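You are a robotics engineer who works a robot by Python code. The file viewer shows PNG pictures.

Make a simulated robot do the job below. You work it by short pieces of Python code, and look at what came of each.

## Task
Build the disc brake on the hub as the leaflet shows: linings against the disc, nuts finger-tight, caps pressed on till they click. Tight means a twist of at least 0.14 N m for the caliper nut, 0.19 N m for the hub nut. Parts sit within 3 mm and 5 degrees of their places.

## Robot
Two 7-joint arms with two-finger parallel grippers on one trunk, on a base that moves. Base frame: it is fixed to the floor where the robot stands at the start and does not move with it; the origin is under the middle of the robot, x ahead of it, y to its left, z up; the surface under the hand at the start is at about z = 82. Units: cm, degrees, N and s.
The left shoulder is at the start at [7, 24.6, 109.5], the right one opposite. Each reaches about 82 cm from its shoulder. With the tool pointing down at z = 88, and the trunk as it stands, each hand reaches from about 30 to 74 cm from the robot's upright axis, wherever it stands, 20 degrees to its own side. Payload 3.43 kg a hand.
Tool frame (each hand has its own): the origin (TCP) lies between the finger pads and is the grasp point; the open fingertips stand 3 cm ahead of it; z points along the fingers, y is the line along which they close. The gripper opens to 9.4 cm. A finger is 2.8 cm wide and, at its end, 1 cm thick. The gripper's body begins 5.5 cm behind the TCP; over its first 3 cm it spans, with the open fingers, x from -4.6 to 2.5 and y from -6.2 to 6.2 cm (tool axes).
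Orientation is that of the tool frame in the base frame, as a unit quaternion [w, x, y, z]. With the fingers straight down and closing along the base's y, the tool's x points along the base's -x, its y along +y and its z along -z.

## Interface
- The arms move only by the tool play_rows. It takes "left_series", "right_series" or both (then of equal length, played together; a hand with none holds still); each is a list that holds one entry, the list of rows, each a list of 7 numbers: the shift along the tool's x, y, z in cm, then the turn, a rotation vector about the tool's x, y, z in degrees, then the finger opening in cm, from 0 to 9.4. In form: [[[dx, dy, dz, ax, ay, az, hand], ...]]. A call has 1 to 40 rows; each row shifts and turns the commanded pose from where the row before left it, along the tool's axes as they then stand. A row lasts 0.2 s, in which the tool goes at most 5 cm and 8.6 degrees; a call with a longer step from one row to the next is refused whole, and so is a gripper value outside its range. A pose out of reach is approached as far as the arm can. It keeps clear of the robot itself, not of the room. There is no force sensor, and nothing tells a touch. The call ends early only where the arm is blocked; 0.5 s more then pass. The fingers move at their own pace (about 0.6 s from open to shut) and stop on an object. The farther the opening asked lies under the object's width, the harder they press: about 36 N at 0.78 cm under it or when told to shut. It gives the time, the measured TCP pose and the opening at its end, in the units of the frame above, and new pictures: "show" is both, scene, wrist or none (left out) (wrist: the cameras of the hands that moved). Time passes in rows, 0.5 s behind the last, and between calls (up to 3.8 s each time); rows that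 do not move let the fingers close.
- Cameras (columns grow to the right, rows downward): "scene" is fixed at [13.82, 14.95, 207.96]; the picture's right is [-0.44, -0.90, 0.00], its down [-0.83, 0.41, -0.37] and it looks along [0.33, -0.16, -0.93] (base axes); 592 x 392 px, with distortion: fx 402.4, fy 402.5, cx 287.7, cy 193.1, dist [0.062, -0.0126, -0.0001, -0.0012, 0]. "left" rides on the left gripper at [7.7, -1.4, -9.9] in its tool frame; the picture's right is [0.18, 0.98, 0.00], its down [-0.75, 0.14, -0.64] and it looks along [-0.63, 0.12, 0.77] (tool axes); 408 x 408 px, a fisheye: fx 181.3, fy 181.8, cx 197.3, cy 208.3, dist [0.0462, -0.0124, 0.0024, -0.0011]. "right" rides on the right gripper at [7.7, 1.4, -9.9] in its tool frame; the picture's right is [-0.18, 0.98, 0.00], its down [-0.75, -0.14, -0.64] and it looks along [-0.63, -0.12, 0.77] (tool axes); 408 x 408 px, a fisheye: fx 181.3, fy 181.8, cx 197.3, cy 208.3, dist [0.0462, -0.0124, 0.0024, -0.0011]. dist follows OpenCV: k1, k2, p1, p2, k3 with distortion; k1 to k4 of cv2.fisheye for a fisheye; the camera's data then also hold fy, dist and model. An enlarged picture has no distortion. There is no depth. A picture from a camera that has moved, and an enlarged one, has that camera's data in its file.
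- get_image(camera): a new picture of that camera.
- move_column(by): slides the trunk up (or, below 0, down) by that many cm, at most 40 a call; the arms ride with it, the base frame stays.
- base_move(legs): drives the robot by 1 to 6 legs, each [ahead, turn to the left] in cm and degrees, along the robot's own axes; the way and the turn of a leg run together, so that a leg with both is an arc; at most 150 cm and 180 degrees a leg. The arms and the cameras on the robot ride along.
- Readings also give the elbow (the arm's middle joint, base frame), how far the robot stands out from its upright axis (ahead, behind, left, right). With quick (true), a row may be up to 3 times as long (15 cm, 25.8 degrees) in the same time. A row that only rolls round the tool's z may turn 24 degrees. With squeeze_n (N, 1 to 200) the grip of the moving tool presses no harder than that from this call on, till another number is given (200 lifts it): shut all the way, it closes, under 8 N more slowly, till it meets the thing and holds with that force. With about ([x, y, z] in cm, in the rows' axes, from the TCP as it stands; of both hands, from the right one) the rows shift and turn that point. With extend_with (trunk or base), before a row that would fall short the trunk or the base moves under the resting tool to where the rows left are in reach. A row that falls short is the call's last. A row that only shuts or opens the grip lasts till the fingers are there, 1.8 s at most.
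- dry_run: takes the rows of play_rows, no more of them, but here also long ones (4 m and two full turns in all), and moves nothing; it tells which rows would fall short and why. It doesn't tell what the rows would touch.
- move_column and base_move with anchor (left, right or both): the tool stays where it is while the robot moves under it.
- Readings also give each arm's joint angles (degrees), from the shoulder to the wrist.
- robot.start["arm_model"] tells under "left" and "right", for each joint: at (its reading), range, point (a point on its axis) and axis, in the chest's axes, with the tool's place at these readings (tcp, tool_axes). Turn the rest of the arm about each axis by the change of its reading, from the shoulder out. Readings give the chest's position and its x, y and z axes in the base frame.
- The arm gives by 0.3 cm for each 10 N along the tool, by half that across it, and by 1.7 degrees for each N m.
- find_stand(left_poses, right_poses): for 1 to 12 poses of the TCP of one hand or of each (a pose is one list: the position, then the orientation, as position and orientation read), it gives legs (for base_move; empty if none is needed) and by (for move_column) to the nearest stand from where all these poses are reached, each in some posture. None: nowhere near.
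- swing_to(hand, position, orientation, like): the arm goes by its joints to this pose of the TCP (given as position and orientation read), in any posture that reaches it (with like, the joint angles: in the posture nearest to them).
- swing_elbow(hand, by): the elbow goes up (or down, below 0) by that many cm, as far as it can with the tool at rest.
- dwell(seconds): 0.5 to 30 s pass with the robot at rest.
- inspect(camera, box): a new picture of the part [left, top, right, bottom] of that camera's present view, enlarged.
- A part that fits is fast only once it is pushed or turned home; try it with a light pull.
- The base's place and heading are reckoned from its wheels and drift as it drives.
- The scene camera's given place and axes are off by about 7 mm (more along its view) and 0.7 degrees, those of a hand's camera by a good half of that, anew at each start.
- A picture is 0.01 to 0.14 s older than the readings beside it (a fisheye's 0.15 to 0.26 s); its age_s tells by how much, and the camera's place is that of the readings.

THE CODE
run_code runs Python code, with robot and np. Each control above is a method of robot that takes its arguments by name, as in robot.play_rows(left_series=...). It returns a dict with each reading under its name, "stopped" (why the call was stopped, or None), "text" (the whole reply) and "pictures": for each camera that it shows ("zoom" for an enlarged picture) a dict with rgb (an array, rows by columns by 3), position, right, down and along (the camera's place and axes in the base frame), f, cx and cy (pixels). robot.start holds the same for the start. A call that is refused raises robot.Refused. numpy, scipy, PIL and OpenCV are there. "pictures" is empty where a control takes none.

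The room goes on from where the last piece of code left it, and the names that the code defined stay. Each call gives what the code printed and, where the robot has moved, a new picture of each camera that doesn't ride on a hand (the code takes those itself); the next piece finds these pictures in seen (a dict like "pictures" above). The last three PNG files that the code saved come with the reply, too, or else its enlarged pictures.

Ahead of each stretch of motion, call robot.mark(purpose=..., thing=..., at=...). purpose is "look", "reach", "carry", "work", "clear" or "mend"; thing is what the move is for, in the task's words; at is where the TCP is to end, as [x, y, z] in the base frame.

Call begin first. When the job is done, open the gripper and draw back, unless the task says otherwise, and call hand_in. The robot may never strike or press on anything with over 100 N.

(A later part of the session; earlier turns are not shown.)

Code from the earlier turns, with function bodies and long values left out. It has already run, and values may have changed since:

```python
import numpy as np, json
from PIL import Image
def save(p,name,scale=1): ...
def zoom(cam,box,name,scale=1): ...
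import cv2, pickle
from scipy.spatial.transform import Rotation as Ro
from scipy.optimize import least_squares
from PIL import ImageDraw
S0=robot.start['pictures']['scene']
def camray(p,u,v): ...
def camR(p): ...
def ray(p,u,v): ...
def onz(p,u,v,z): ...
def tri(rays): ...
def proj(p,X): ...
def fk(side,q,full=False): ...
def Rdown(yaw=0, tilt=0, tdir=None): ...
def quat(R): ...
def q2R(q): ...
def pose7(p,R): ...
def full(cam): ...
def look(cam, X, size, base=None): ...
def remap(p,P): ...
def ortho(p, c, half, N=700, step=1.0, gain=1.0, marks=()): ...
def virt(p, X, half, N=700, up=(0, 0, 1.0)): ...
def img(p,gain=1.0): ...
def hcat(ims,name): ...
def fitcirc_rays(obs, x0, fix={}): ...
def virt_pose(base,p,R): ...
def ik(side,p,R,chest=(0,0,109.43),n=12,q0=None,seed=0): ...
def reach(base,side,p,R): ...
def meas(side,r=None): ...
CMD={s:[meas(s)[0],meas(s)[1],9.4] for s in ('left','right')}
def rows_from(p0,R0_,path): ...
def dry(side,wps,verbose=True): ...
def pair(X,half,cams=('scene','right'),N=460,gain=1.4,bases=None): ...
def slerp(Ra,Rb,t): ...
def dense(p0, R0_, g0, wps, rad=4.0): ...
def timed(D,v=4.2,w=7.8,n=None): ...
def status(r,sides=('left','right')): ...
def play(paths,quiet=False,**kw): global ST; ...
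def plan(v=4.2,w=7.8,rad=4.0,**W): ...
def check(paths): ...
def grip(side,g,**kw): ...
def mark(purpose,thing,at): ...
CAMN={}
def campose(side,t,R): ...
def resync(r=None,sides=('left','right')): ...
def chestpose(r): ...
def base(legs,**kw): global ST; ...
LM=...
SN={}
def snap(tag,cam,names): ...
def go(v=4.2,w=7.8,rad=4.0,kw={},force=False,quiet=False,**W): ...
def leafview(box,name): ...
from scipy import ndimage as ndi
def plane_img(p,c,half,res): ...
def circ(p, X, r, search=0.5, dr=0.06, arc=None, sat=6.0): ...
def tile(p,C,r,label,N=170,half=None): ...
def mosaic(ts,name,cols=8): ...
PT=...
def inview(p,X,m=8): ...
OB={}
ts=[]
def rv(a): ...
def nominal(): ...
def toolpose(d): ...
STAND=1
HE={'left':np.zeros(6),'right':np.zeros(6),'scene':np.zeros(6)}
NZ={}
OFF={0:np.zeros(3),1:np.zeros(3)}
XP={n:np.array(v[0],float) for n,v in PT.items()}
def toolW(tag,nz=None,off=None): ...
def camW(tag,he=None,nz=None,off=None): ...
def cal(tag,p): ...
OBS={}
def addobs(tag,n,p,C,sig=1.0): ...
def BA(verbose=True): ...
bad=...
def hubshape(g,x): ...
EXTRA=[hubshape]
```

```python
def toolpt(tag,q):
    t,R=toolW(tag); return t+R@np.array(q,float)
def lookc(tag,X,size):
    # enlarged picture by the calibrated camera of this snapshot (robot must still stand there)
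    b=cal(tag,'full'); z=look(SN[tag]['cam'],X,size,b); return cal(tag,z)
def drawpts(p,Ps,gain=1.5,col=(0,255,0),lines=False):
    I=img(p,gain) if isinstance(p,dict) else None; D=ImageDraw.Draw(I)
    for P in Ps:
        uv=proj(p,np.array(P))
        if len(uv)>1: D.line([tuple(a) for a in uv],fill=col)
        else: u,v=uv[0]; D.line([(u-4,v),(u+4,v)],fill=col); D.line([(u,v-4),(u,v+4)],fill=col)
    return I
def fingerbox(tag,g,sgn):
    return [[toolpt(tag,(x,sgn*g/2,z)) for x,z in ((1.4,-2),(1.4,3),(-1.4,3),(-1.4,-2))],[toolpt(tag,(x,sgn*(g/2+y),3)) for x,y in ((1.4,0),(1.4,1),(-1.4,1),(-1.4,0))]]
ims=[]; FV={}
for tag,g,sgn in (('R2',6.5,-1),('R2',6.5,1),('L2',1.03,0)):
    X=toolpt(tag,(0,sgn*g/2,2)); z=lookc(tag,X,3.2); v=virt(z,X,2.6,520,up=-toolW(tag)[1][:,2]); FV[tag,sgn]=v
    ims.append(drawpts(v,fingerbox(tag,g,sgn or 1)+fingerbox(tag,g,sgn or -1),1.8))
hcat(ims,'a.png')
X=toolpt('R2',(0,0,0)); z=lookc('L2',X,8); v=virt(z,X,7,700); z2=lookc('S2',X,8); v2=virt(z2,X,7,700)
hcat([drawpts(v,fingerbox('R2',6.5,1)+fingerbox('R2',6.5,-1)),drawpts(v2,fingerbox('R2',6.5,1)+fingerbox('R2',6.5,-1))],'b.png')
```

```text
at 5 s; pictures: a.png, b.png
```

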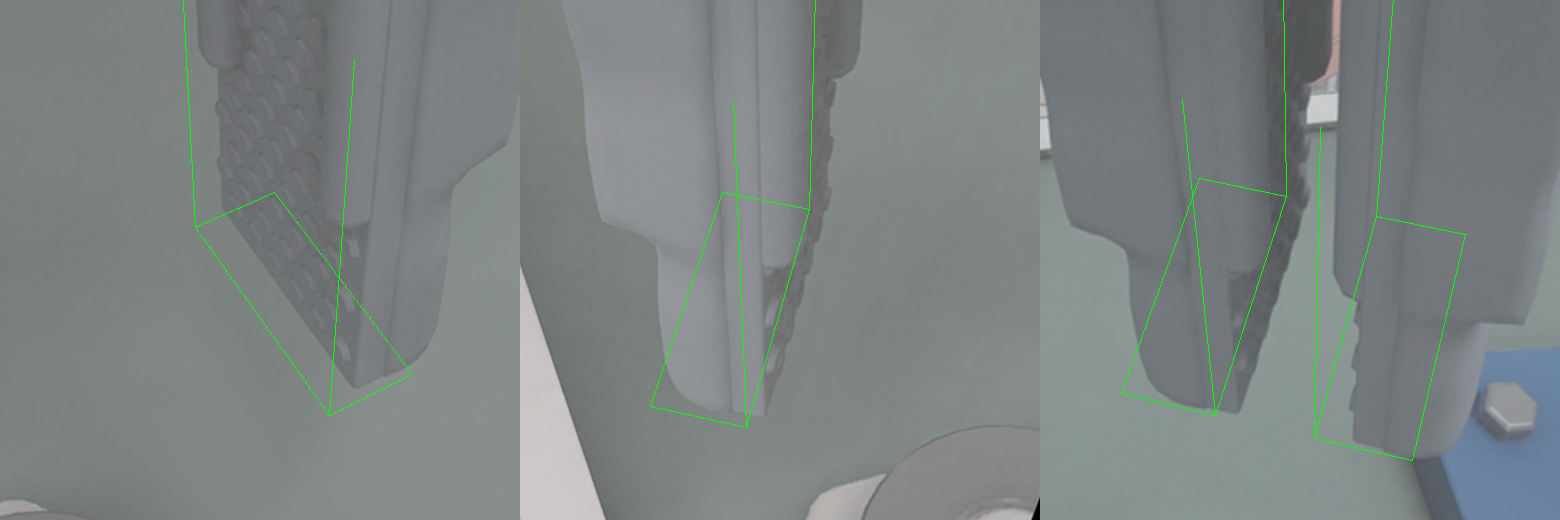

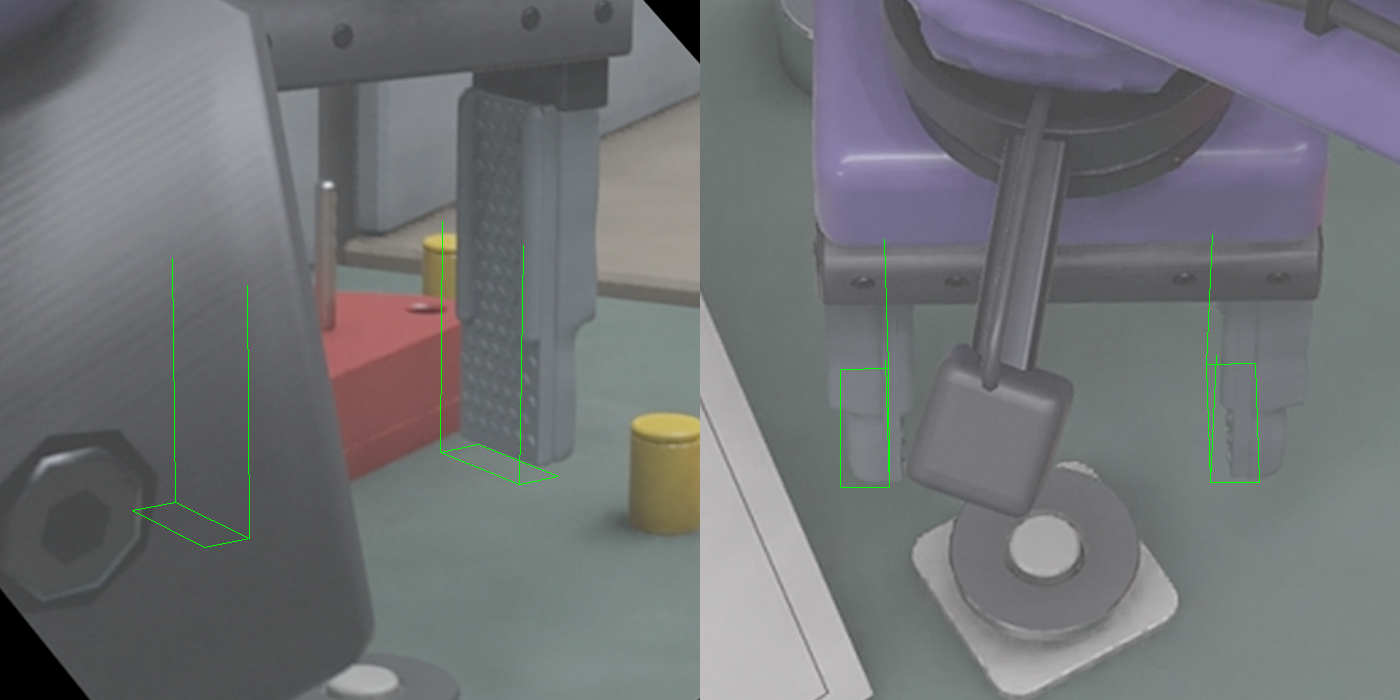

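```python
FOBS=[]
def addf(otag,ttag,sx,sy,gap,v,uv,sig=0.015):
    o,d=ray(v,*uv); FOBS.append((otag,ttag,sx,sy,gap,camW(otag)[1].T@d,sig))
addf('R2','R2',1,-1,6.5,FV['R2',-1],(356,388)); addf('R2','R2',-1,-1,6.5,FV['R2',-1],(223,210),0.03); addf('R2','R2',1,1,6.5,FV['R2',1],(243,417))
addf('L2','L2',1,1,1.02,FV['L2',0],(198,413)); addf('L2','L2',1,-1,1.02,FV['L2',0],(313,440))
addf('L2','R2',-1,-1,6.5,v,(461,440),0.06); addf('L2','R2',1,-1,6.5,v,(541,465),0.06)
addf('S2','R2',1,1,6.5,v2,(201,480),0.05); addf('S2','R2',1,-1,6.5,v2,(531,477),0.05)
XP['fing']=np.array([1.3,0.05,3.0])
def BA(verbose=True):
    tags=sorted({t for t,n in OBS if SN[t]['cam']!='scene'}|{f[1] for f in FOBS}); names=sorted({n for t,n in OBS})+['fing']; stands=[s for s in OFF if s!=1]
    cams=['left','right','scene']; x0=np.concatenate([HE[c] for c in cams]+[NZ.get(t,np.zeros(6)) for t in tags]+[OFF[s] for s in stands]+[XP[n] for n in names])
    it={t:18+6*i for i,t in enumerate(tags)}; b=18+6*len(tags); ist={s:b+3*i for i,s in enumerate(stands)}; b+=3*len(stands); ip={n:b+3*i for i,n in enumerate(names)}
    keys=list(OBS); alltags=sorted({t for t,n in OBS}|{f[0] for f in FOBS}|set(tags)); Dd=np.array([OBS[k][0] for k in keys]); sg=np.array([OBS[k][1] for k in keys])
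    ti=np.array([alltags.index(k[0]) for k in keys]); pi=np.array([ip[k[1]] for k in keys]); isS=np.array([SN[k[0]]['cam']=='scene' for k in keys])
    E1=np.cross(Dd,[0,1,0.]); E1/=np.linalg.norm(E1,axis=1)[:,None]; E2=np.cross(Dd,E1); X0=np.concatenate([XP[n] for n in names]); cache={}
    def poses(x,t):
        c=SN[t]['cam']; he=x[6*cams.index(c):][:6]
        if c=='scene': return camW(t,he)+(None,None)
        s=SN[t]['stand']; nz=x[it[t]:][:6]; off=x[ist[s]:][:3] if s in ist else np.zeros(3); key=(t,he.tobytes(),nz.tobytes(),off.tobytes())
        if key not in cache:
            T,R=toolW(t,nz,off); cache[key]=(T+R@(CAMN[c][0]+he[:3]),R@rv(he[3:])@CAMN[c][1],T,R)
        return cache[key]
    def parts(x):
        PP={t:poses(x,t) for t in alltags}; O=np.array([PP[t][0] for t in alltags]); RR=np.array([PP[t][1] for t in alltags])
        V=np.einsum('ni,nij->nj',x[pi[:,None]+np.arange(3)]-O[ti],RR[ti]); dist=np.linalg.norm(V,axis=1)
        fg=x[ip['fing']:][:3]; fe=[]
        for ot,tt,sx,sy,gap,d,sig in FOBS:
            W=PP[tt][2]+PP[tt][3]@np.array([sx*fg[0],sy*(gap/2+fg[1]),fg[2]]); u=PP[ot][1].T@(W-PP[ot][0]); fe.append((u-d*(u@d))/sig)
        return np.c_[(V*E1).sum(1),(V*E2).sum(1)],dist,np.array(fe)
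    def f(x):
        e,dist,fe=parts(x); s=sg*np.hypot(0.008,dist*np.where(isS,0.00015,0.0005)); e=np.r_[(e/s[:,None]).ravel(),fe.ravel()]; e=np.sign(e)*np.sqrt(2*4*(np.sqrt(1+e*e/4)-1))
        pr=[x[0:3]/.35,x[3:6]/.35,x[6:9]/.35,x[9:12]/.35,x[12:15]/.8,x[15:18]/.6]+[x[it[t]:][:6]/[.035,.035,.035,.08,.08,.08] for t in tags]+[x[ist[s]:][:3]/[.8,.8,.8] for s in stands]+[(x[b:]-X0)/5,(x[ip['fing']:][:3]-[1.3,.03,3])/[.15,.06,.06]]
        g=lambda n:x[ip[n]:][:3]
        return np.concatenate([e]+pr+[np.atleast_1d(fn(g,x)) for fn in EXTRA])
    s=least_squares(f,x0,x_scale='jac',max_nfev=25,ftol=1e-5); x=s.x; sd=np.sqrt(np.diag(np.linalg.inv(s.jac.T@s.jac)))
    for i,c in enumerate(cams):
        HE[c]=x[6*i:][:6].copy()
        if verbose: print(c,HE[c],'+-',sd[6*i:][:6].round(2))
    for t in tags: NZ[t]=x[it[t]:][:6].copy()
    for st in stands: OFF[st]=x[ist[st]:][:3].copy()
    for n in names: XP[n]=x[ip[n]:][:3].copy()
    e,dist,fe=parts(x); en=np.linalg.norm(e,axis=1)
    if verbose:
        print('OFF',OFF,'cost',round(s.cost,1),'n',len(keys),'med',np.median(en).round(3),'fing',XP['fing'],np.linalg.norm(fe,axis=1).round(1))
        print('big',[(k,round(float(v),2)) for k,v in zip(keys,en) if v>0.07])
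        if verbose>1:
            for n in names: print(n,XP[n],sd[ip[n]:][:3].round(2))
BA(1)
RAD={'spindle':.66,'wFL':.465,'wFR':.465,'wNL':.465,'wNR':.465,'cN':.375,'cF':.375,'washer':2.0,'hubnut':.93,'yel3':.95,'sp1':.63,'sp2':.63,'blue':.68,'h1':.77,'h2':.77,'h3':.77,'h4':.77}
SRC={n:v[2] for n,v in PT.items()}
def observe(tags,names=None,search=0.25,minsc=0.33,skip=(),name='a.png',fresh=False):
    ts=[]
    for tag in tags:
        for n in (names or RAD):
            if (tag,n) in skip: continue
            if fresh:
                b=cal(tag,'full'); uv=proj(b,XP[n])[0]
                if SN[tag]['cam']!='scene' and np.hypot(uv[0]-b['cx'],uv[1]-b['cy'])>185: continue
                SN[tag]['z_'+n]=lookc(tag,XP[n],RAD[n]*1.5+1.2)
            src='z_'+n if 'z_'+n in SN[tag] else SRC.get(n)
            if src not in SN[tag]: continue
            p=cal(tag,src)
            if not inview(p,XP[n]): continue
            C,rr,sc=circ(p,XP[n],RAD[n],search=search,dr=0.03)
            ok=sc>=minsc and abs(rr-RAD[n])<0.06+0.02*RAD[n]
            if ok: addobs(tag,n,p,C,2.0 if n in('yel3','blue','washer','hubnut') or sc<0.5 else 1.0)
            else: OBS.pop((tag,n),None)
            ts.append(tile(p,C,rr,'%s %s %.2f %.2f%s'%(tag,n,rr,sc,'' if ok else ' NO'),140))
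    if ts: mosaic(ts,name,min(11,len(ts)))
observe(['L2'],['spindle','wFL','wFR','wNL','wNR','cN','cF','h1','h2','h3','h4'],fresh=True,search=0.3)
observe(['L1','R1'],['cN'],name='b.png')
observe(['R2'],['sp1','yel3','washer'],fresh=True,name='c.png')
```

```text
left [ 0.069 -0.261 -0.326 -0.219  0.299  0.018] +- [0.05 0.04 0.09 0.11 0.09 0.09]
right [ 0.194  0.094  0.206 -0.329  0.057  0.182] +- [0.04 0.03 0.07 0.1  0.1  0.08]
scene [-0.951  0.124  0.054  0.209 -0.653 -0.206] +- [0.25 0.26 0.21 0.13 0.12 0.08]
OFF {0: array([-0.155,  0.035, -0.04 ]), 1: array([0., 0., 0.])} cost 35.1 n 53 med 0.011 fing [1.338 0.083 2.962] [0.5 0.8 0.6 0.4 0.2 0.3 2.3 0.4 0.8]
big [(('L1', 'washer'), 0.09), (('R1', 'yel3'), 0.07), (('S1', 'washer'), 0.07)]
at 5 s; pictures: a.png, b.png, c.png
```

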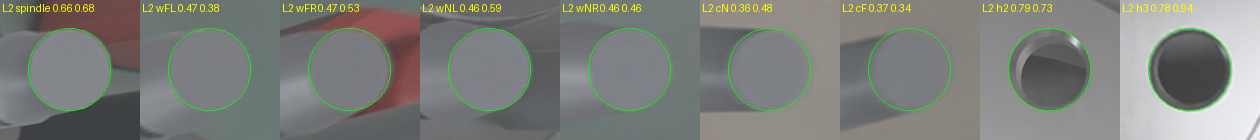

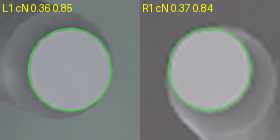

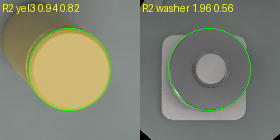

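```python
XP['peg']=XP['washer']+[0,0,0.15]; RAD['peg']=0.74; SRC['peg']='washer'
observe(['R2','R1','L1','S1'],['peg'],search=0.3,name='b.png')
observe(['L2'],['peg'],search=0.3,fresh=True,name='c.png')
for t in ('R2','R1','L1','S1'): OBS.pop((t,'washer'),None)
BA(2)
pg=XP['peg']
def ring(c,r,z=None,a0=0,a1=360):
    A=np.radians(np.linspace(a0,a1,49)); return np.c_[c[0]+r*np.cos(A),c[1]+r*np.sin(A),np.full(49,c[2] if z is None else z)]
vv=virt(lookc('L2',pg-[0,0,.5],4),pg-[0,0,.5],3.3,700); vw=virt(cal('R2','washer'),pg-[0,0,.5],3.3,700)
hcat([drawpts(v,[ring(pg,2,pg[2]-.2),ring(pg,2,pg[2]-.5)]) for v in (vv,vw)],'a.png')
```

```text
left [ 0.098 -0.292 -0.398 -0.295  0.317 -0.008] +- [0.05 0.03 0.08 0.1  0.08 0.08]
right [ 0.196  0.084  0.2   -0.35   0.07   0.151] +- [0.04 0.03 0.07 0.09 0.09 0.07]
scene [-1.249  0.136 -0.112  0.208 -0.815 -0.231] +- [0.19 0.2  0.17 0.09 0.09 0.06]
OFF {0: array([-0.142,  0.027, -0.049]), 1: array([0., 0., 0.])} cost 41.1 n 62 med 0.01 fing [1.337 0.084 2.962] [0.6 0.8 0.3 0.4 0.4 0.3 1.9 1.  0.4]
big []
blue [ 47.981 -18.981  83.289] [0.06 0.05 0.13]
cF [57.376 -9.278 96.124] [0.04 0.03 0.07]
cN [46.953 -9.229 96.122] [0.04 0.03 0.07]
h1 [51.035 40.824 87.946] [1.5  1.   4.66]
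h2 [53.287 34.078 88.461] [0.2  0.12 0.57]
h3 [46.656 31.675 88.363] [0.06 0.05 0.13]
h4 [44.349 38.4   87.954] [1.26 0.93 4.75]
hubnut [ 35.12  -14.973  83.211] [0.06 0.05 0.19]
peg [ 72.81  -20.871  83.831] [0.05 0.04 0.08]
sp1 [ 55.212 -23.8    86.163] [0.05 0.04 0.09]
sp2 [ 39.861 -25.8    86.161] [0.05 0.04 0.1 ]
spindle [52.18   4.763 95.803] [0.04 0.03 0.07]
wFL [55.725  8.293 96.011] [0.04 0.03 0.07]
wFR [55.714  1.222 96.012] [0.04 0.03 0.07]
wNL [48.649  8.303 95.997] [0.04 0.03 0.07]
wNR [48.634  1.238 96.   ] [0.04 0.03 0.07]
yel3 [ 61.94  -21.974  84.445] [0.05 0.04 0.09]
fing [1.337 0.084 2.962] [0.02 0.01 0.06]
at 5 s; pictures: b.png, c.png, a.png
```

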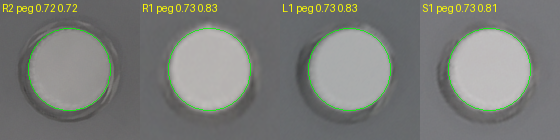

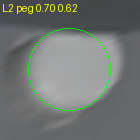

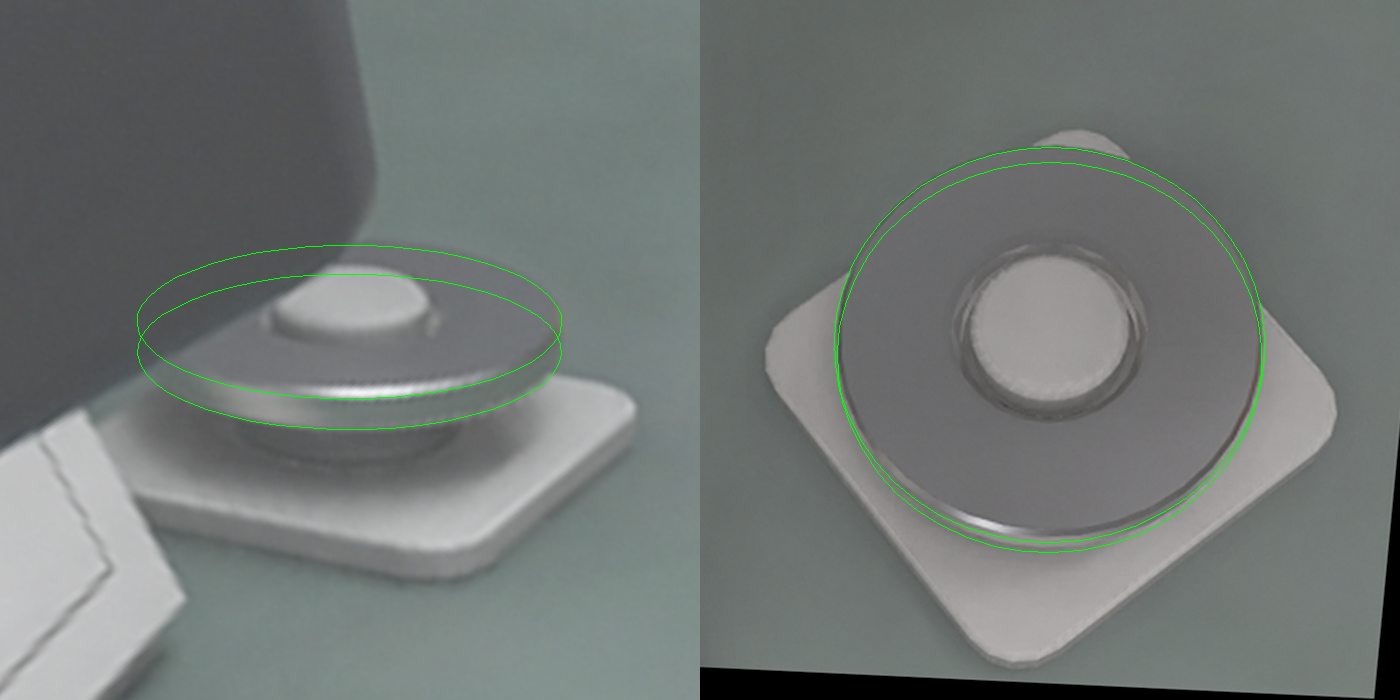

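```python
pR2=cal('R2','full'); pR1=cal('R1','full'); pL1=cal('L1','full'); pS=cal('S2','full')
BR,e=tri([ray(pR2,459/2-.25,247/2-.25),ray(pR1,464/2-.25,400/2-.25),ray(pL1,229/2-.25,312/2-.25)]); print('BR',BR,e)
# points along the leaflet's right edge, from two cameras
o1,d1=ray(pR2,459/2-.25,247/2-.25); _,d2=ray(pR2,730/2,675/2); n1=np.cross(d1,d2)
zz=cal('S2',robot.inspect(camera='scene',box=[255,60,310,160])['pictures']['zoom']); save(zz,'a.png',2)
o2,d3=ray(pS,296,150); _,d4=ray(pS,268.3,71.8); n2=np.cross(d3,d4); u=np.cross(n1,n2); u/=u[2]; print(u)
for z in (83,85,88,91,94,100,106): print(BR+u*(z-BR[2]))
```

```text
BR [ 72.233 -16.323  82.342] [0.09706751005491378, 0.18377910849358378, 0.09243715394855744]
[0.557 0.08  1.   ]
[ 72.6  -16.27  83.  ]
[ 73.714 -16.111  85.   ]
[ 75.384 -15.872  88.   ]
[ 77.055 -15.633  91.   ]
[ 78.726 -15.393  94.   ]
[ 82.067 -14.915 100.   ]
[ 85.409 -14.437 106.   ]
at 5 s; pictures: a.png
```

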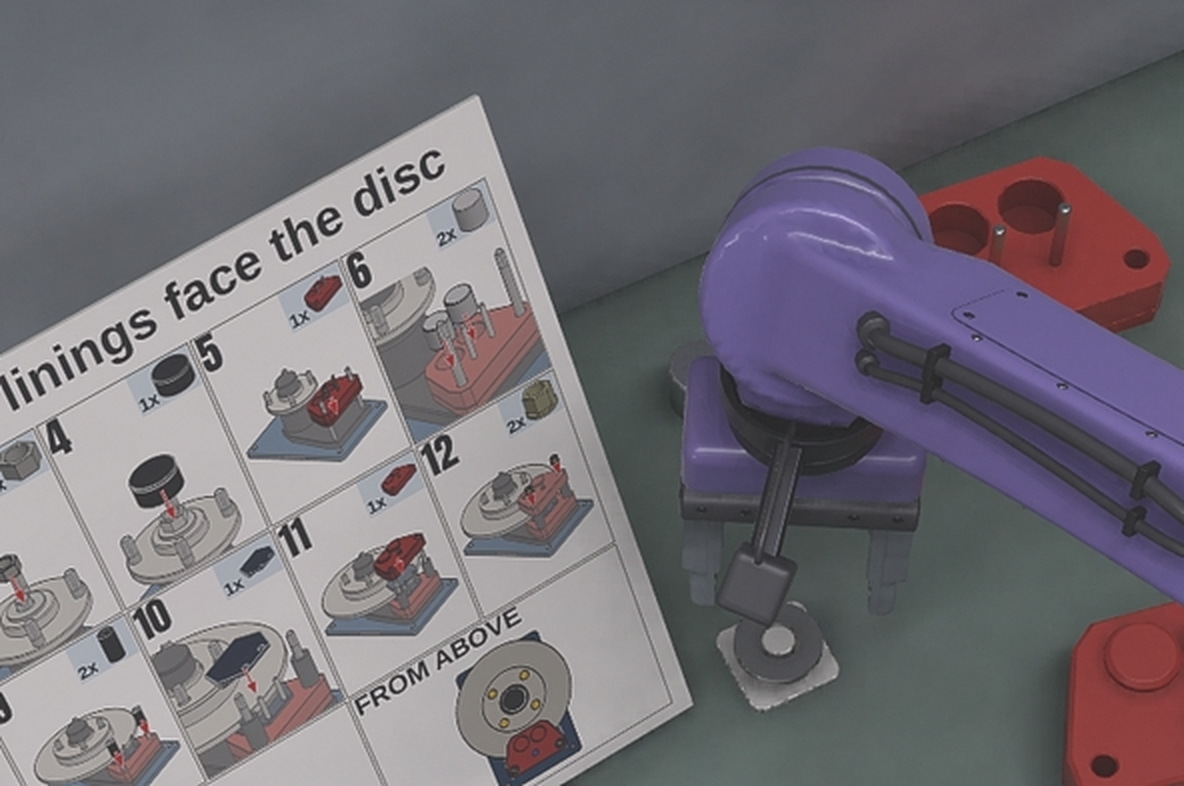

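```python
def w2r(p,R,stand=None):
    off=OFF[STAND if stand is None else stand]; Z=rv([0,0,off[2]]); c=np.array([52.,0,0])
    return Z.T@(np.array(p,float)-c-[off[0],off[1],0])+c,Z.T@R
ERR={'left':(np.zeros(3),np.eye(3)),'right':(np.zeros(3),np.eye(3))}
def learn(tag):
    s=SN[tag]['cam']; p,R=w2r(*toolW(tag),SN[tag]['stand']); cp,cR=SN[tag]['cmd']; ERR[s]=(p-cp,R@cR.T)
    print('track err',s,ERR[s][0],np.degrees(Ro.from_matrix(ERR[s][1]).as_rotvec()))
def aim(side,p,R,g=None):
    p,R=w2r(p,R); return (p-ERR[side][0],ERR[side][1].T@R,g)
NS=[3]
def shot(cam,names=()):
    tag='%s%d'%(cam[0].upper(),NS[0]); NS[0]+=1; snap(tag,cam,names); SN[tag]['stand']=STAND
    if cam!='scene': print(tag,'tool',toolW(tag)[0],'tilt',np.degrees(np.arcsin(toolW(tag)[1][:2,2])).round(2))
    return tag
learn('R2'); learn('L2')
g=np.array([pg[0],pg[1],86.0])
mark('reach','washer',g)
r=go(right=[aim('right',g+[0,0,2.2],Rdown(-45),5.0),aim('right',g,Rdown(-45))],v=2.5,rad=1)
t=shot('right'); learn(t)
z=lookc(t,pg,4.2); vz=virt(z,pg,3.6,700); z2=lookc('L2',pg,4); v2=virt(z2,pg,3.6,700)
hcat([drawpts(v,[ring(pg,2,83.7)]+fingerbox(t,5,1)+fingerbox(t,5,-1)) for v in (vz,v2)],'a.png')
```

```text
track err right [ 0.008 -0.097 -0.119] [0.312 0.087 0.022]
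track err left [ 0.173 -0.008 -0.084] [ 0.075 -0.13  -0.161]
right at [ 72.91 -20.74  85.86] err [ 0.109  0.033 -0.259] rot [0.36 0.19 0.1 ] gap 4.98 q [101.7, 16.2, 50.1, 47.7, -30.4, -86.3, 92.1]
t 6.2 stopped None chest [6.56, -0.01, 109.45]
R3 tool [ 72.931 -20.687  85.946] tilt [-0.16  0.03]
track err right [ 0.129  0.087 -0.173] [0.339 0.25  0.011]
at 6 s; pictures: scene, a.png
```

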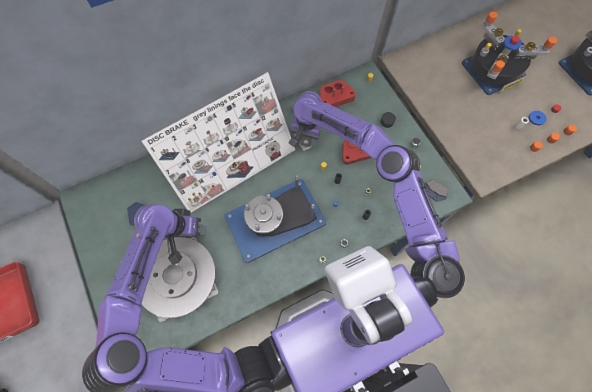

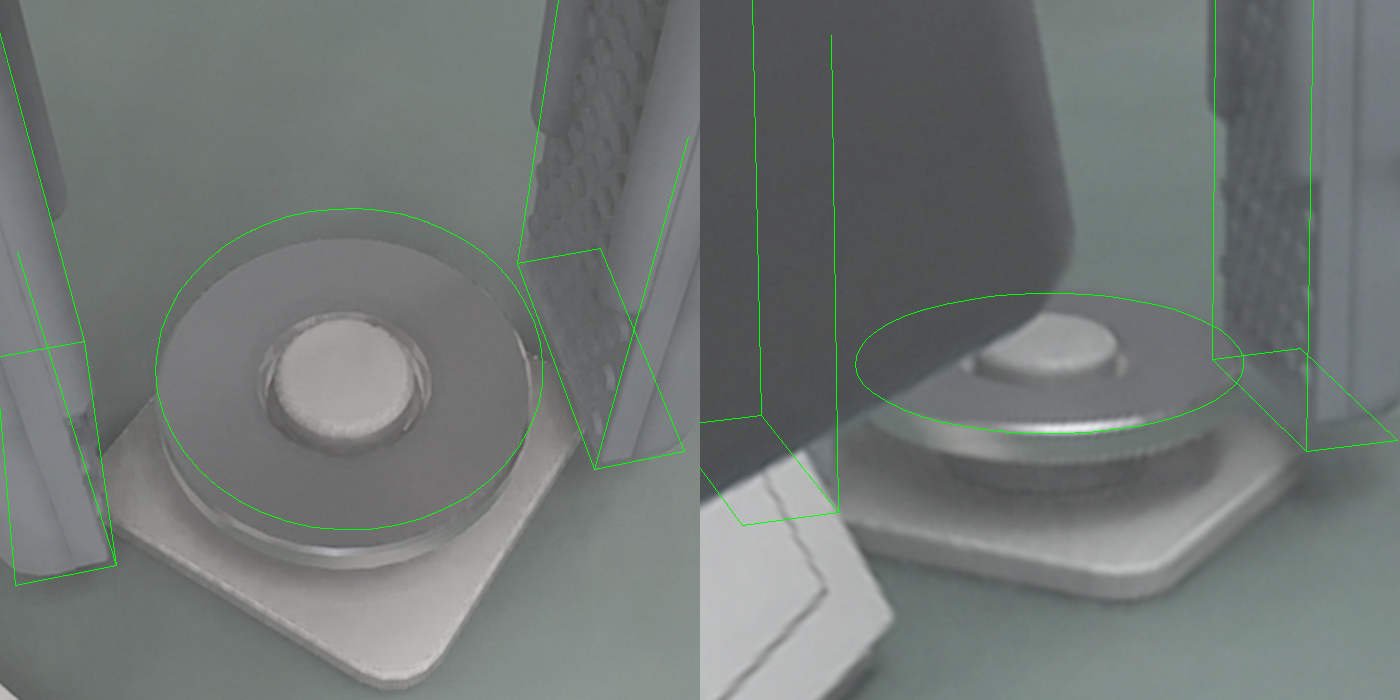

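```python
r=robot.get_image(camera='right'); p=r['pictures']['right']; print(r['text'],p['age_s'],p['position'],SN[t]['full']['position'])
z=lookc(t,pg,4.2); vz=virt(z,pg,3.6,700)
r=robot.dwell(seconds=0.5); ST=r; status(r)
t2=shot('right'); z=lookc(t2,pg,4.2); vz2=virt(z,pg,3.6,700)
hcat([drawpts(v,[ring(pg,2,83.7)]+fingerbox(tt,5,1)+fingerbox(tt,5,-1)) for v,tt in ((vz,t),(vz2,t2))],'a.png')
```

```text
taken 0.229 [ 68.57 -14.13  95.97] [ 68.57 -14.13  95.97]
left at [55.15 24.34 96.71] err [ 0.15 -0.16 -0.29] rot [-0.17 -0.1  -0.11] gap 1.03 q [149.7, 45.1, 22.3, 106.3, -16.4, -68.1, 8.7]
right at [ 72.91 -20.76  85.87] err [ 0.109  0.013 -0.249] rot [0.36 0.19 0.1 ] gap 4.98 q [101.8, 16.2, 50.0, 47.7, -30.4, -86.2, 92.0]
t 6.7 stopped None chest [6.56, -0.02, 109.44]
R4 tool [ 72.929 -20.704  85.951] tilt [-0.15  0.03]
at 7 s; pictures: scene, a.png
```

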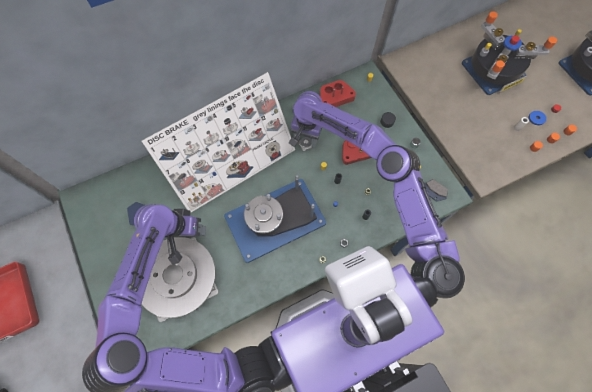

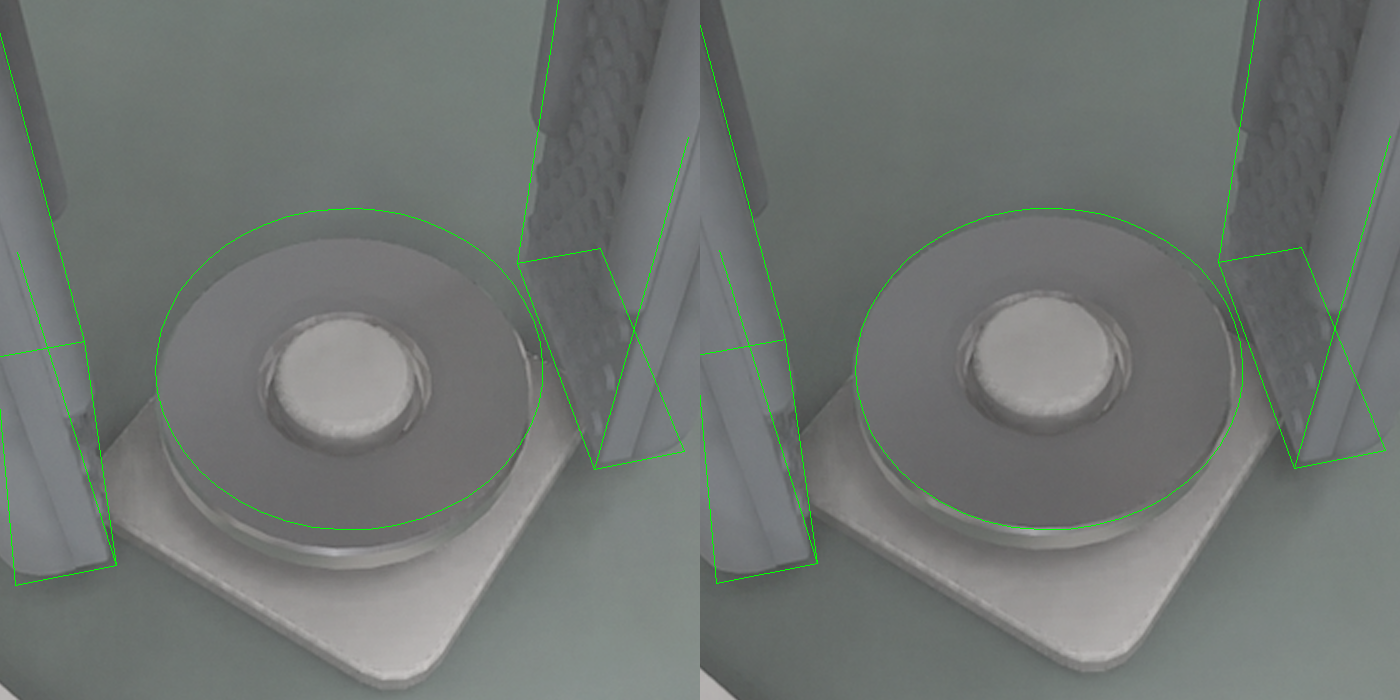

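```python
import inspect as _i
for k in [k for k in OBS if k[0] in('R2','L2')]: OBS.pop(k)
FOBS[:]=[f for f in FOBS if f[0]==f[1]]
OFF[9]=np.zeros(3); SN['L1']['stand']=9; SN['R1']['stand']=9
tl=shot('left'); tsn=shot('scene')
observe([tl],['spindle','wFL','wFR','wNL','wNR','cN','cF','h1','h2','h3','h4'],fresh=True,search=0.6,name='b.png')
observe([t2],['peg','yel3','sp1','cF','blue'],fresh=True,search=0.4,name='c.png')
X=toolpt(t2,(0,0,1)); va=virt(lookc(tl,X,6),X,5,700); vb=virt(lookc(tsn,X,6),X,5,700)
hcat([drawpts(v,fingerbox(t2,5,1)+fingerbox(t2,5,-1)) for v in (va,vb)],'a.png')
```

```text
L5 tool [55.168 24.372 96.791] tilt [  0.08 -20.16]
at 7 s; pictures: b.png, c.png, a.png
```

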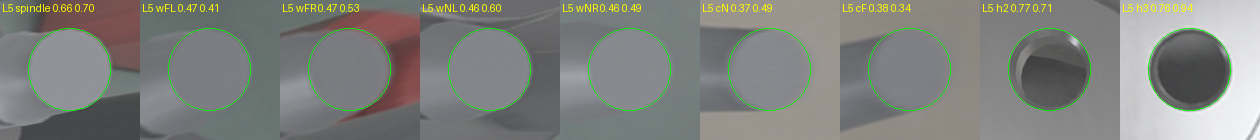

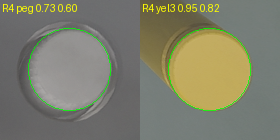

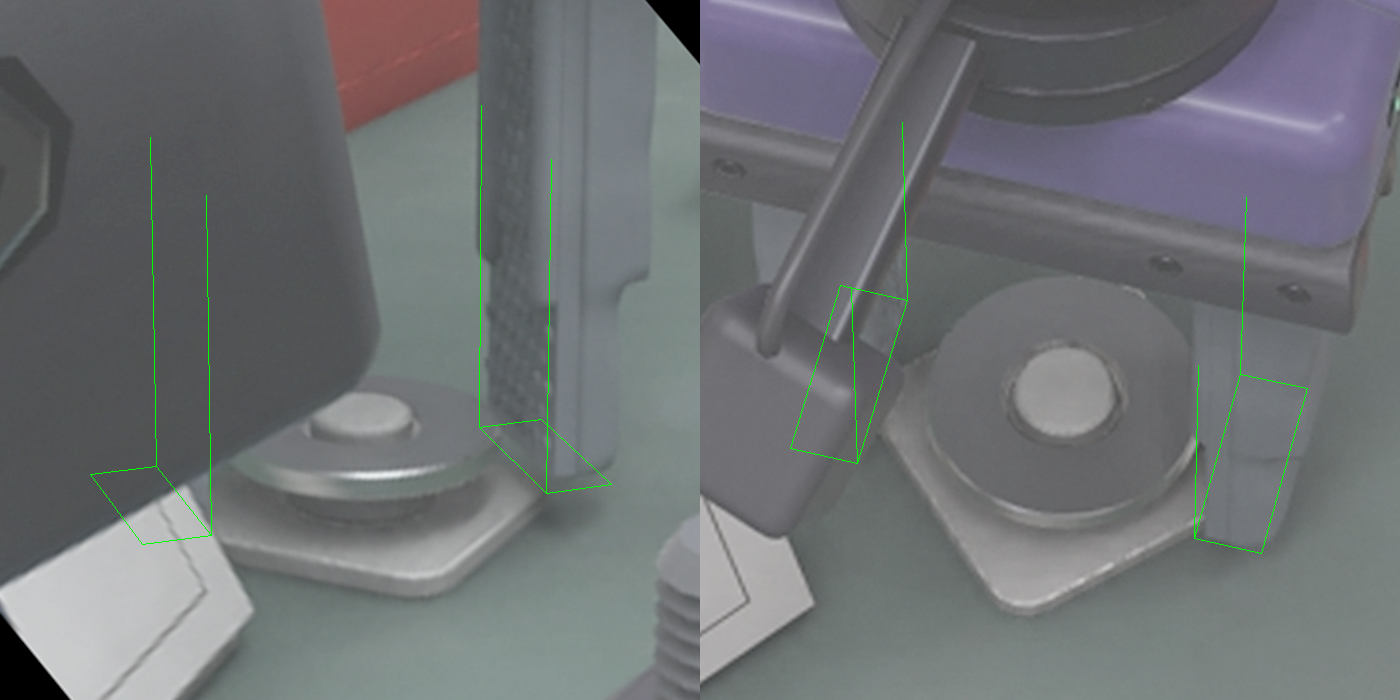

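```python
addf(tl,t2,1,-1,4.98,va,(555,478),0.05); addf(tsn,t2,1,-1,4.98,vb,(503,535),0.06)
BA(2)
T,R=toolW(t2); print('peg in tool',R.T@(XP['peg']-T))
def settle(paths,n=2):
    return {s:pa+[pa[-1]]*n for s,pa in paths.items()}
def go(v=4.2,w=7.8,rad=4.0,kw={},force=False,quiet=False,rest=2,**W):
    paths=plan(v,w,rad,**W); r=check(paths)
    if 'every row is in reach' not in r['text'] and not force: print('NOT MOVED:',r['text']); raise RuntimeError('reach')
    return play(settle(paths,rest),quiet,**kw)
```

```text
left [ 0.017 -0.274 -0.397 -0.165  0.646 -0.166] +- [0.05 0.03 0.09 0.11 0.1  0.09]
right [ 0.146  0.063  0.213 -0.357  0.287  0.013] +- [0.04 0.03 0.08 0.1  0.1  0.08]
scene [-0.502 -0.064  0.097  0.194 -0.455 -0.007] +- [0.22 0.25 0.17 0.11 0.1  0.08]
OFF {0: array([ 0.07 , -0.049,  0.021]), 1: array([0., 0., 0.]), 9: array([ 0.354, -0.095,  0.01 ])} cost 15.0 n 61 med 0.006 fing [1.339 0.082 2.997] [0.3 1.1 0.1 0.1 0.2 1.1 0.4]
big []
blue [ 48.062 -19.064  83.361] [0.06 0.07 0.15]
cF [57.508 -9.326 96.103] [0.05 0.05 0.08]
cN [47.097 -9.337 96.102] [0.05 0.06 0.08]
h1 [50.932 40.744 87.896] [1.46 1.01 4.67]
h2 [53.272 34.037 88.202] [0.19 0.12 0.56]
h3 [46.614 31.594 88.255] [0.06 0.05 0.13]
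h4 [44.263 38.301 87.913] [1.23 0.93 4.76]
hubnut [ 35.221 -15.121  83.254] [0.06 0.07 0.19]
peg [ 72.868 -20.844  83.72 ] [0.05 0.07 0.12]
sp1 [ 55.316 -23.843  86.196] [0.05 0.06 0.11]
sp2 [ 40.018 -25.921  86.195] [0.06 0.07 0.11]
spindle [52.279  4.684 95.721] [0.05 0.05 0.08]
wFL [55.812  8.227 95.925] [0.05 0.05 0.08]
wFR [55.825  1.153 95.928] [0.05 0.05 0.08]
wNL [48.736  8.215 95.921] [0.05 0.05 0.08]
wNR [48.747  1.144 95.925] [0.05 0.05 0.08]
yel3 [ 61.952 -21.96   84.578] [0.05 0.05 0.09]
fing [1.339 0.082 2.997] [0.02 0.01 0.06]
peg in tool [-0.055 -0.128  2.241]
at 7 s; pictures: none, as the robot has not moved
```

```python
learn(t2)
r=grip('right',3.4)
sp=XP['spindle']; tgt=np.array([sp[0],sp[1],99.1])
mark('carry','washer',[sp[0],sp[1],97.1])
p0=CMD['right'][0]
r=go(right=[(p0+[0,0,3.5],CMD['right'][1]),aim('right',(67,-18,101),Rdown(-32)),aim('right',tgt+[0,0,3],Rdown(0)),aim('right',tgt,Rdown(0))],rad=[1.7,8,1.5])
t=shot('right'); learn(t)
tl=shot('left')
X=sp+[0,0,0.3]; va=virt(lookc(t,X,4),X,3.3,700); vb=virt(lookc(tl,X,4),X,3.3,700)
hcat([drawpts(v,[ring(sp,.66)]) for v in (va,vb)],'a.png')
```

```text
track err right [ 0.124  0.057 -0.158] [0.343 0.237 0.016]
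right at [ 72.9  -20.79  85.86] err [ 0.099 -0.017 -0.259] rot [0.36 0.19 0.1 ] gap 3.91 q [101.8, 16.1, 50.0, 47.6, -30.3, -86.4, 92.0]
t 7.3 stopped None chest [6.55, -0.03, 109.44]
right at [52.42  4.73 99.2 ] err [ 0.265  0.103 -0.058] rot [ 0.11  0.12 -0.1 ] gap 3.91 q [124.7, 5.9, 65.9, 87.1, -26.9, -90.0, 95.6]
t 10.4 stopped None chest [6.68, 0.03, 109.46]
R7 tool [52.377  4.808 99.216] tilt [ 0.14 -0.31]
track err right [ 0.222  0.181 -0.042] [ 0.03   0.1   -0.056]
L8 tool [55.187 24.382 96.776] tilt [  0.08 -20.16]
at 10 s; pictures: scene, a.png
```

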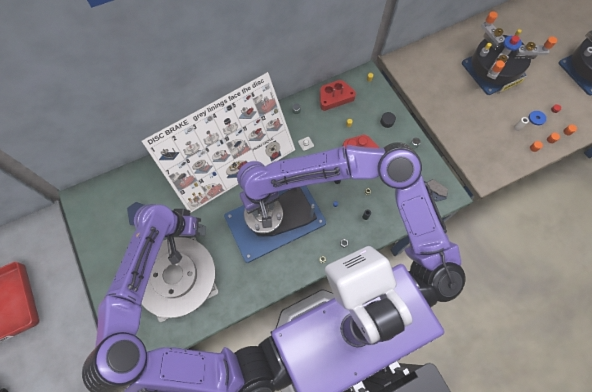

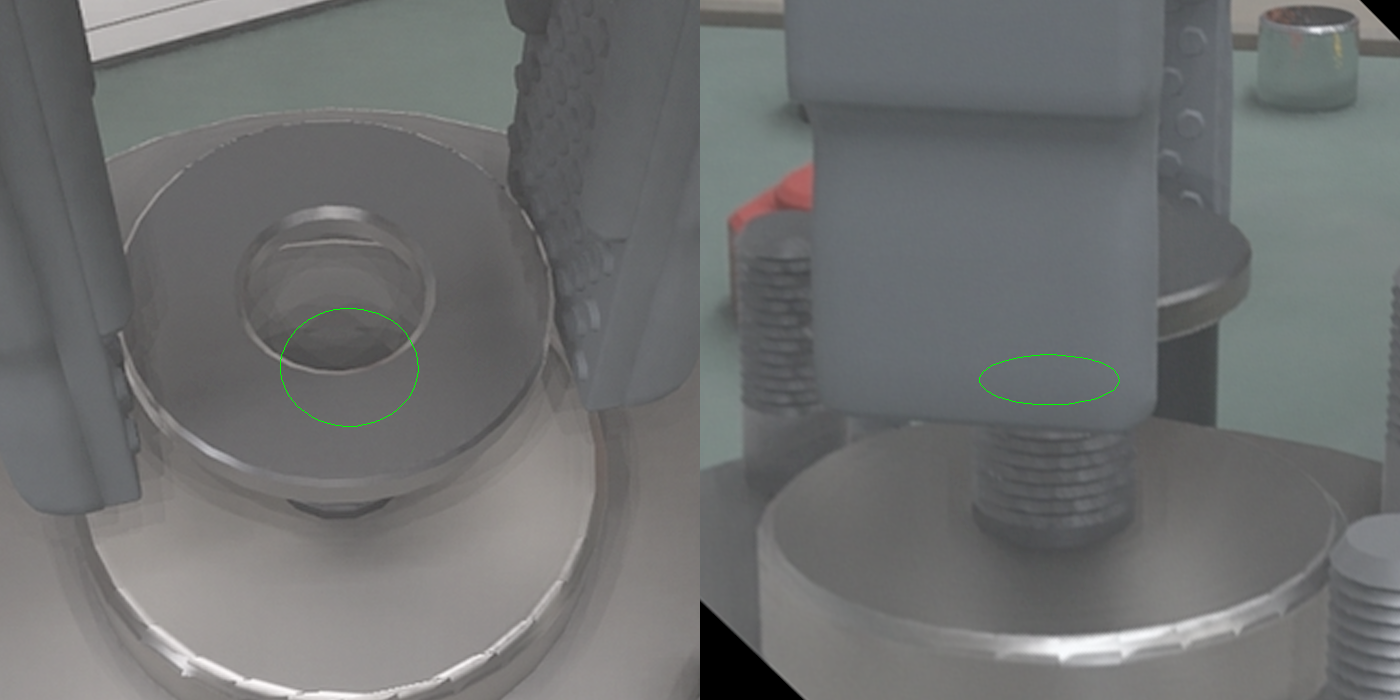

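```python
observe([t],['wNL','wNR','cN','hubnut','nut1'][:3],fresh=True,search=0.4,name='b.png')
observe([tl],['wNL','wNR','wFL','wFR','cN','h2','h3'],fresh=True,search=0.3,name='c.png')
BA(1); sp=XP['spindle']; print(sp)
T,R=toolW(t); print(T)
zr_=lookc(t,X,4); zl_=lookc(tl,X,4)
for zt in (2.25,2.35,2.45):
    c=T+R@[0,0,zt]; print(zt,circ(zr_,c,0.92,search=0.3,dr=0.04),circ(zr_,c,1.95,search=0.3,dr=0.04))
C=circ(zr_,T+R@[0,0,2.35],0.92,search=0.3,dr=0.04)[0]
va=virt(zr_,X,3.3,700); vb=virt(zl_,X,3.3,700)
hcat([drawpts(v,[ring(sp,.8,94.15),ring(sp,2.95,94.1),ring(C,2.0,C[2]-.04),ring(C,2.0,C[2]-.38),ring(C,.92)]) for v in (va,vb)],'a.png')
```

```text
left [ 0.014 -0.234 -0.392 -0.075  0.638 -0.117] +- [0.05 0.03 0.08 0.1  0.09 0.08]
right [ 0.193  0.119  0.055 -0.182  0.345  0.079] +- [0.04 0.03 0.07 0.09 0.1  0.08]
scene [-0.553  0.425  0.058  0.004 -0.475 -0.09 ] +- [0.2  0.21 0.17 0.09 0.1  0.07]
OFF {0: array([ 0.043,  0.029, -0.005]), 1: array([0., 0., 0.]), 9: array([ 0.339, -0.004,  0.021])} cost 36.4 n 68 med 0.009 fing [1.358 0.094 2.936] [1.5 0.4 0.7 0.7 1.3 1.5 0.5]
big []
[52.262  4.742 95.712]
[52.395  4.756 99.317]
2.25 (array([52.432,  4.739, 97.067]), 0.9160010125071115, 0.50932377576828) (array([52.427,  4.741, 97.067]), 1.9405079147637712, 0.5312527418136597)
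2.35 (array([52.499,  4.725, 96.967]), 0.9233844003026672, 0.5109888315200806) (array([52.498,  4.702, 96.967]), 1.974518548708987, 0.5248072147369385)
2.45 (array([52.564,  4.711, 96.867]), 0.9313471397757185, 0.5029036402702332) (array([52.559,  4.715, 96.867]), 1.9719927419042842, 0.5113732218742371)
at 10 s; pictures: b.png, c.png, a.png
```

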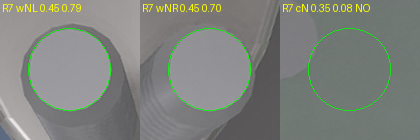

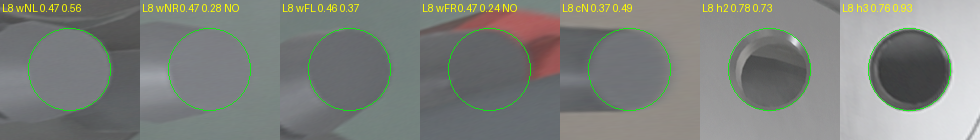

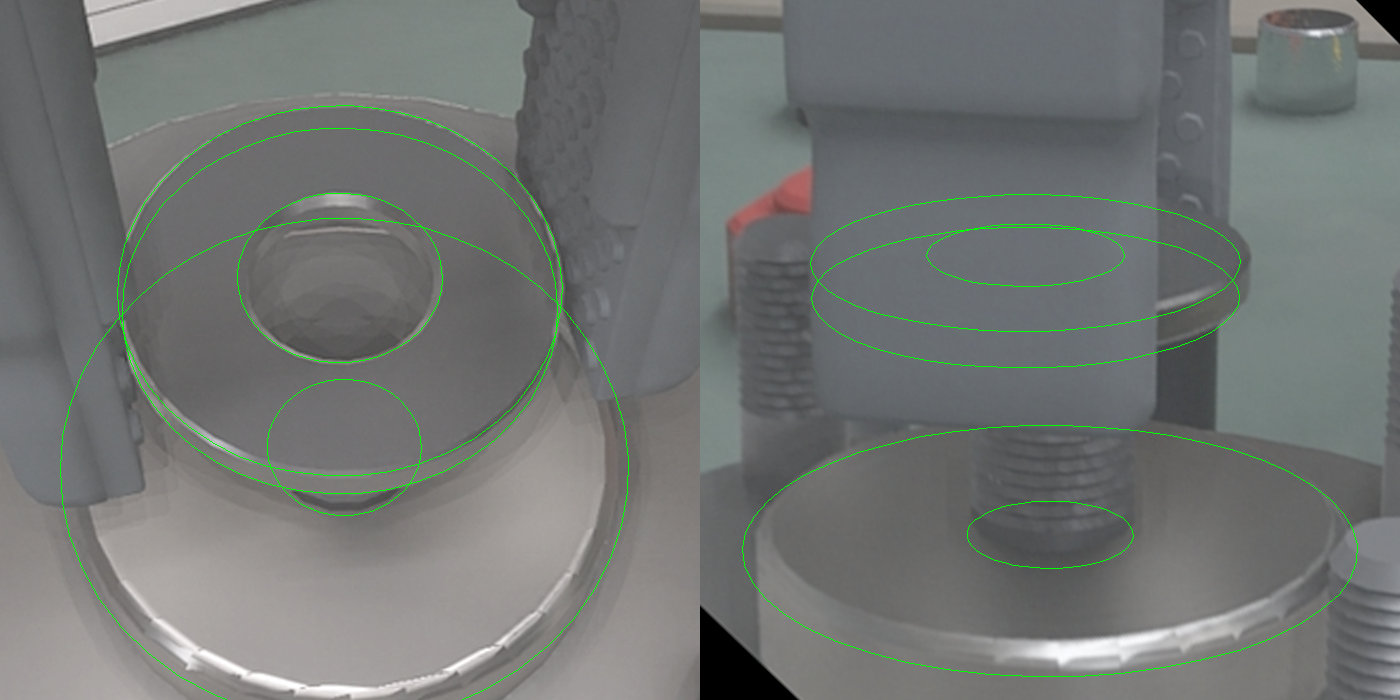

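```python
def rel(side,d,R=None,g=None): return (CMD[side][0]+np.array(d,float),CMD[side][1] if R is None else R,g)
r=go(right=[rel('right',(-0.18,0,-0.5)),rel('right',(-0.18,0,-1.9))],v=0.7,rad=0.2)
t=shot('right'); tl=shot('left')
X=sp+[0,0,-0.6]; va=virt(lookc(t,X,4),X,3.3,700); vb=virt(lookc(tl,X,4),X,3.3,700)
hcat([drawpts(v,[ring(sp,.66)]) for v in (va,vb)],'a.png')
```

```text
right at [52.29  4.58 97.46] err [ 0.315 -0.047  0.102] rot [ 0.11  0.12 -0.1 ] gap 3.91 q [123.7, 5.9, 64.6, 88.7, -29.2, -87.0, 95.2]
t 11.9 stopped None chest [6.69, 0.07, 109.46]
R9 tool [52.274  4.595 97.439] tilt [ 0.12 -0.31]
L10 tool [55.201 24.441 96.744] tilt [  0.07 -20.11]
at 12 s; pictures: scene, a.png
```

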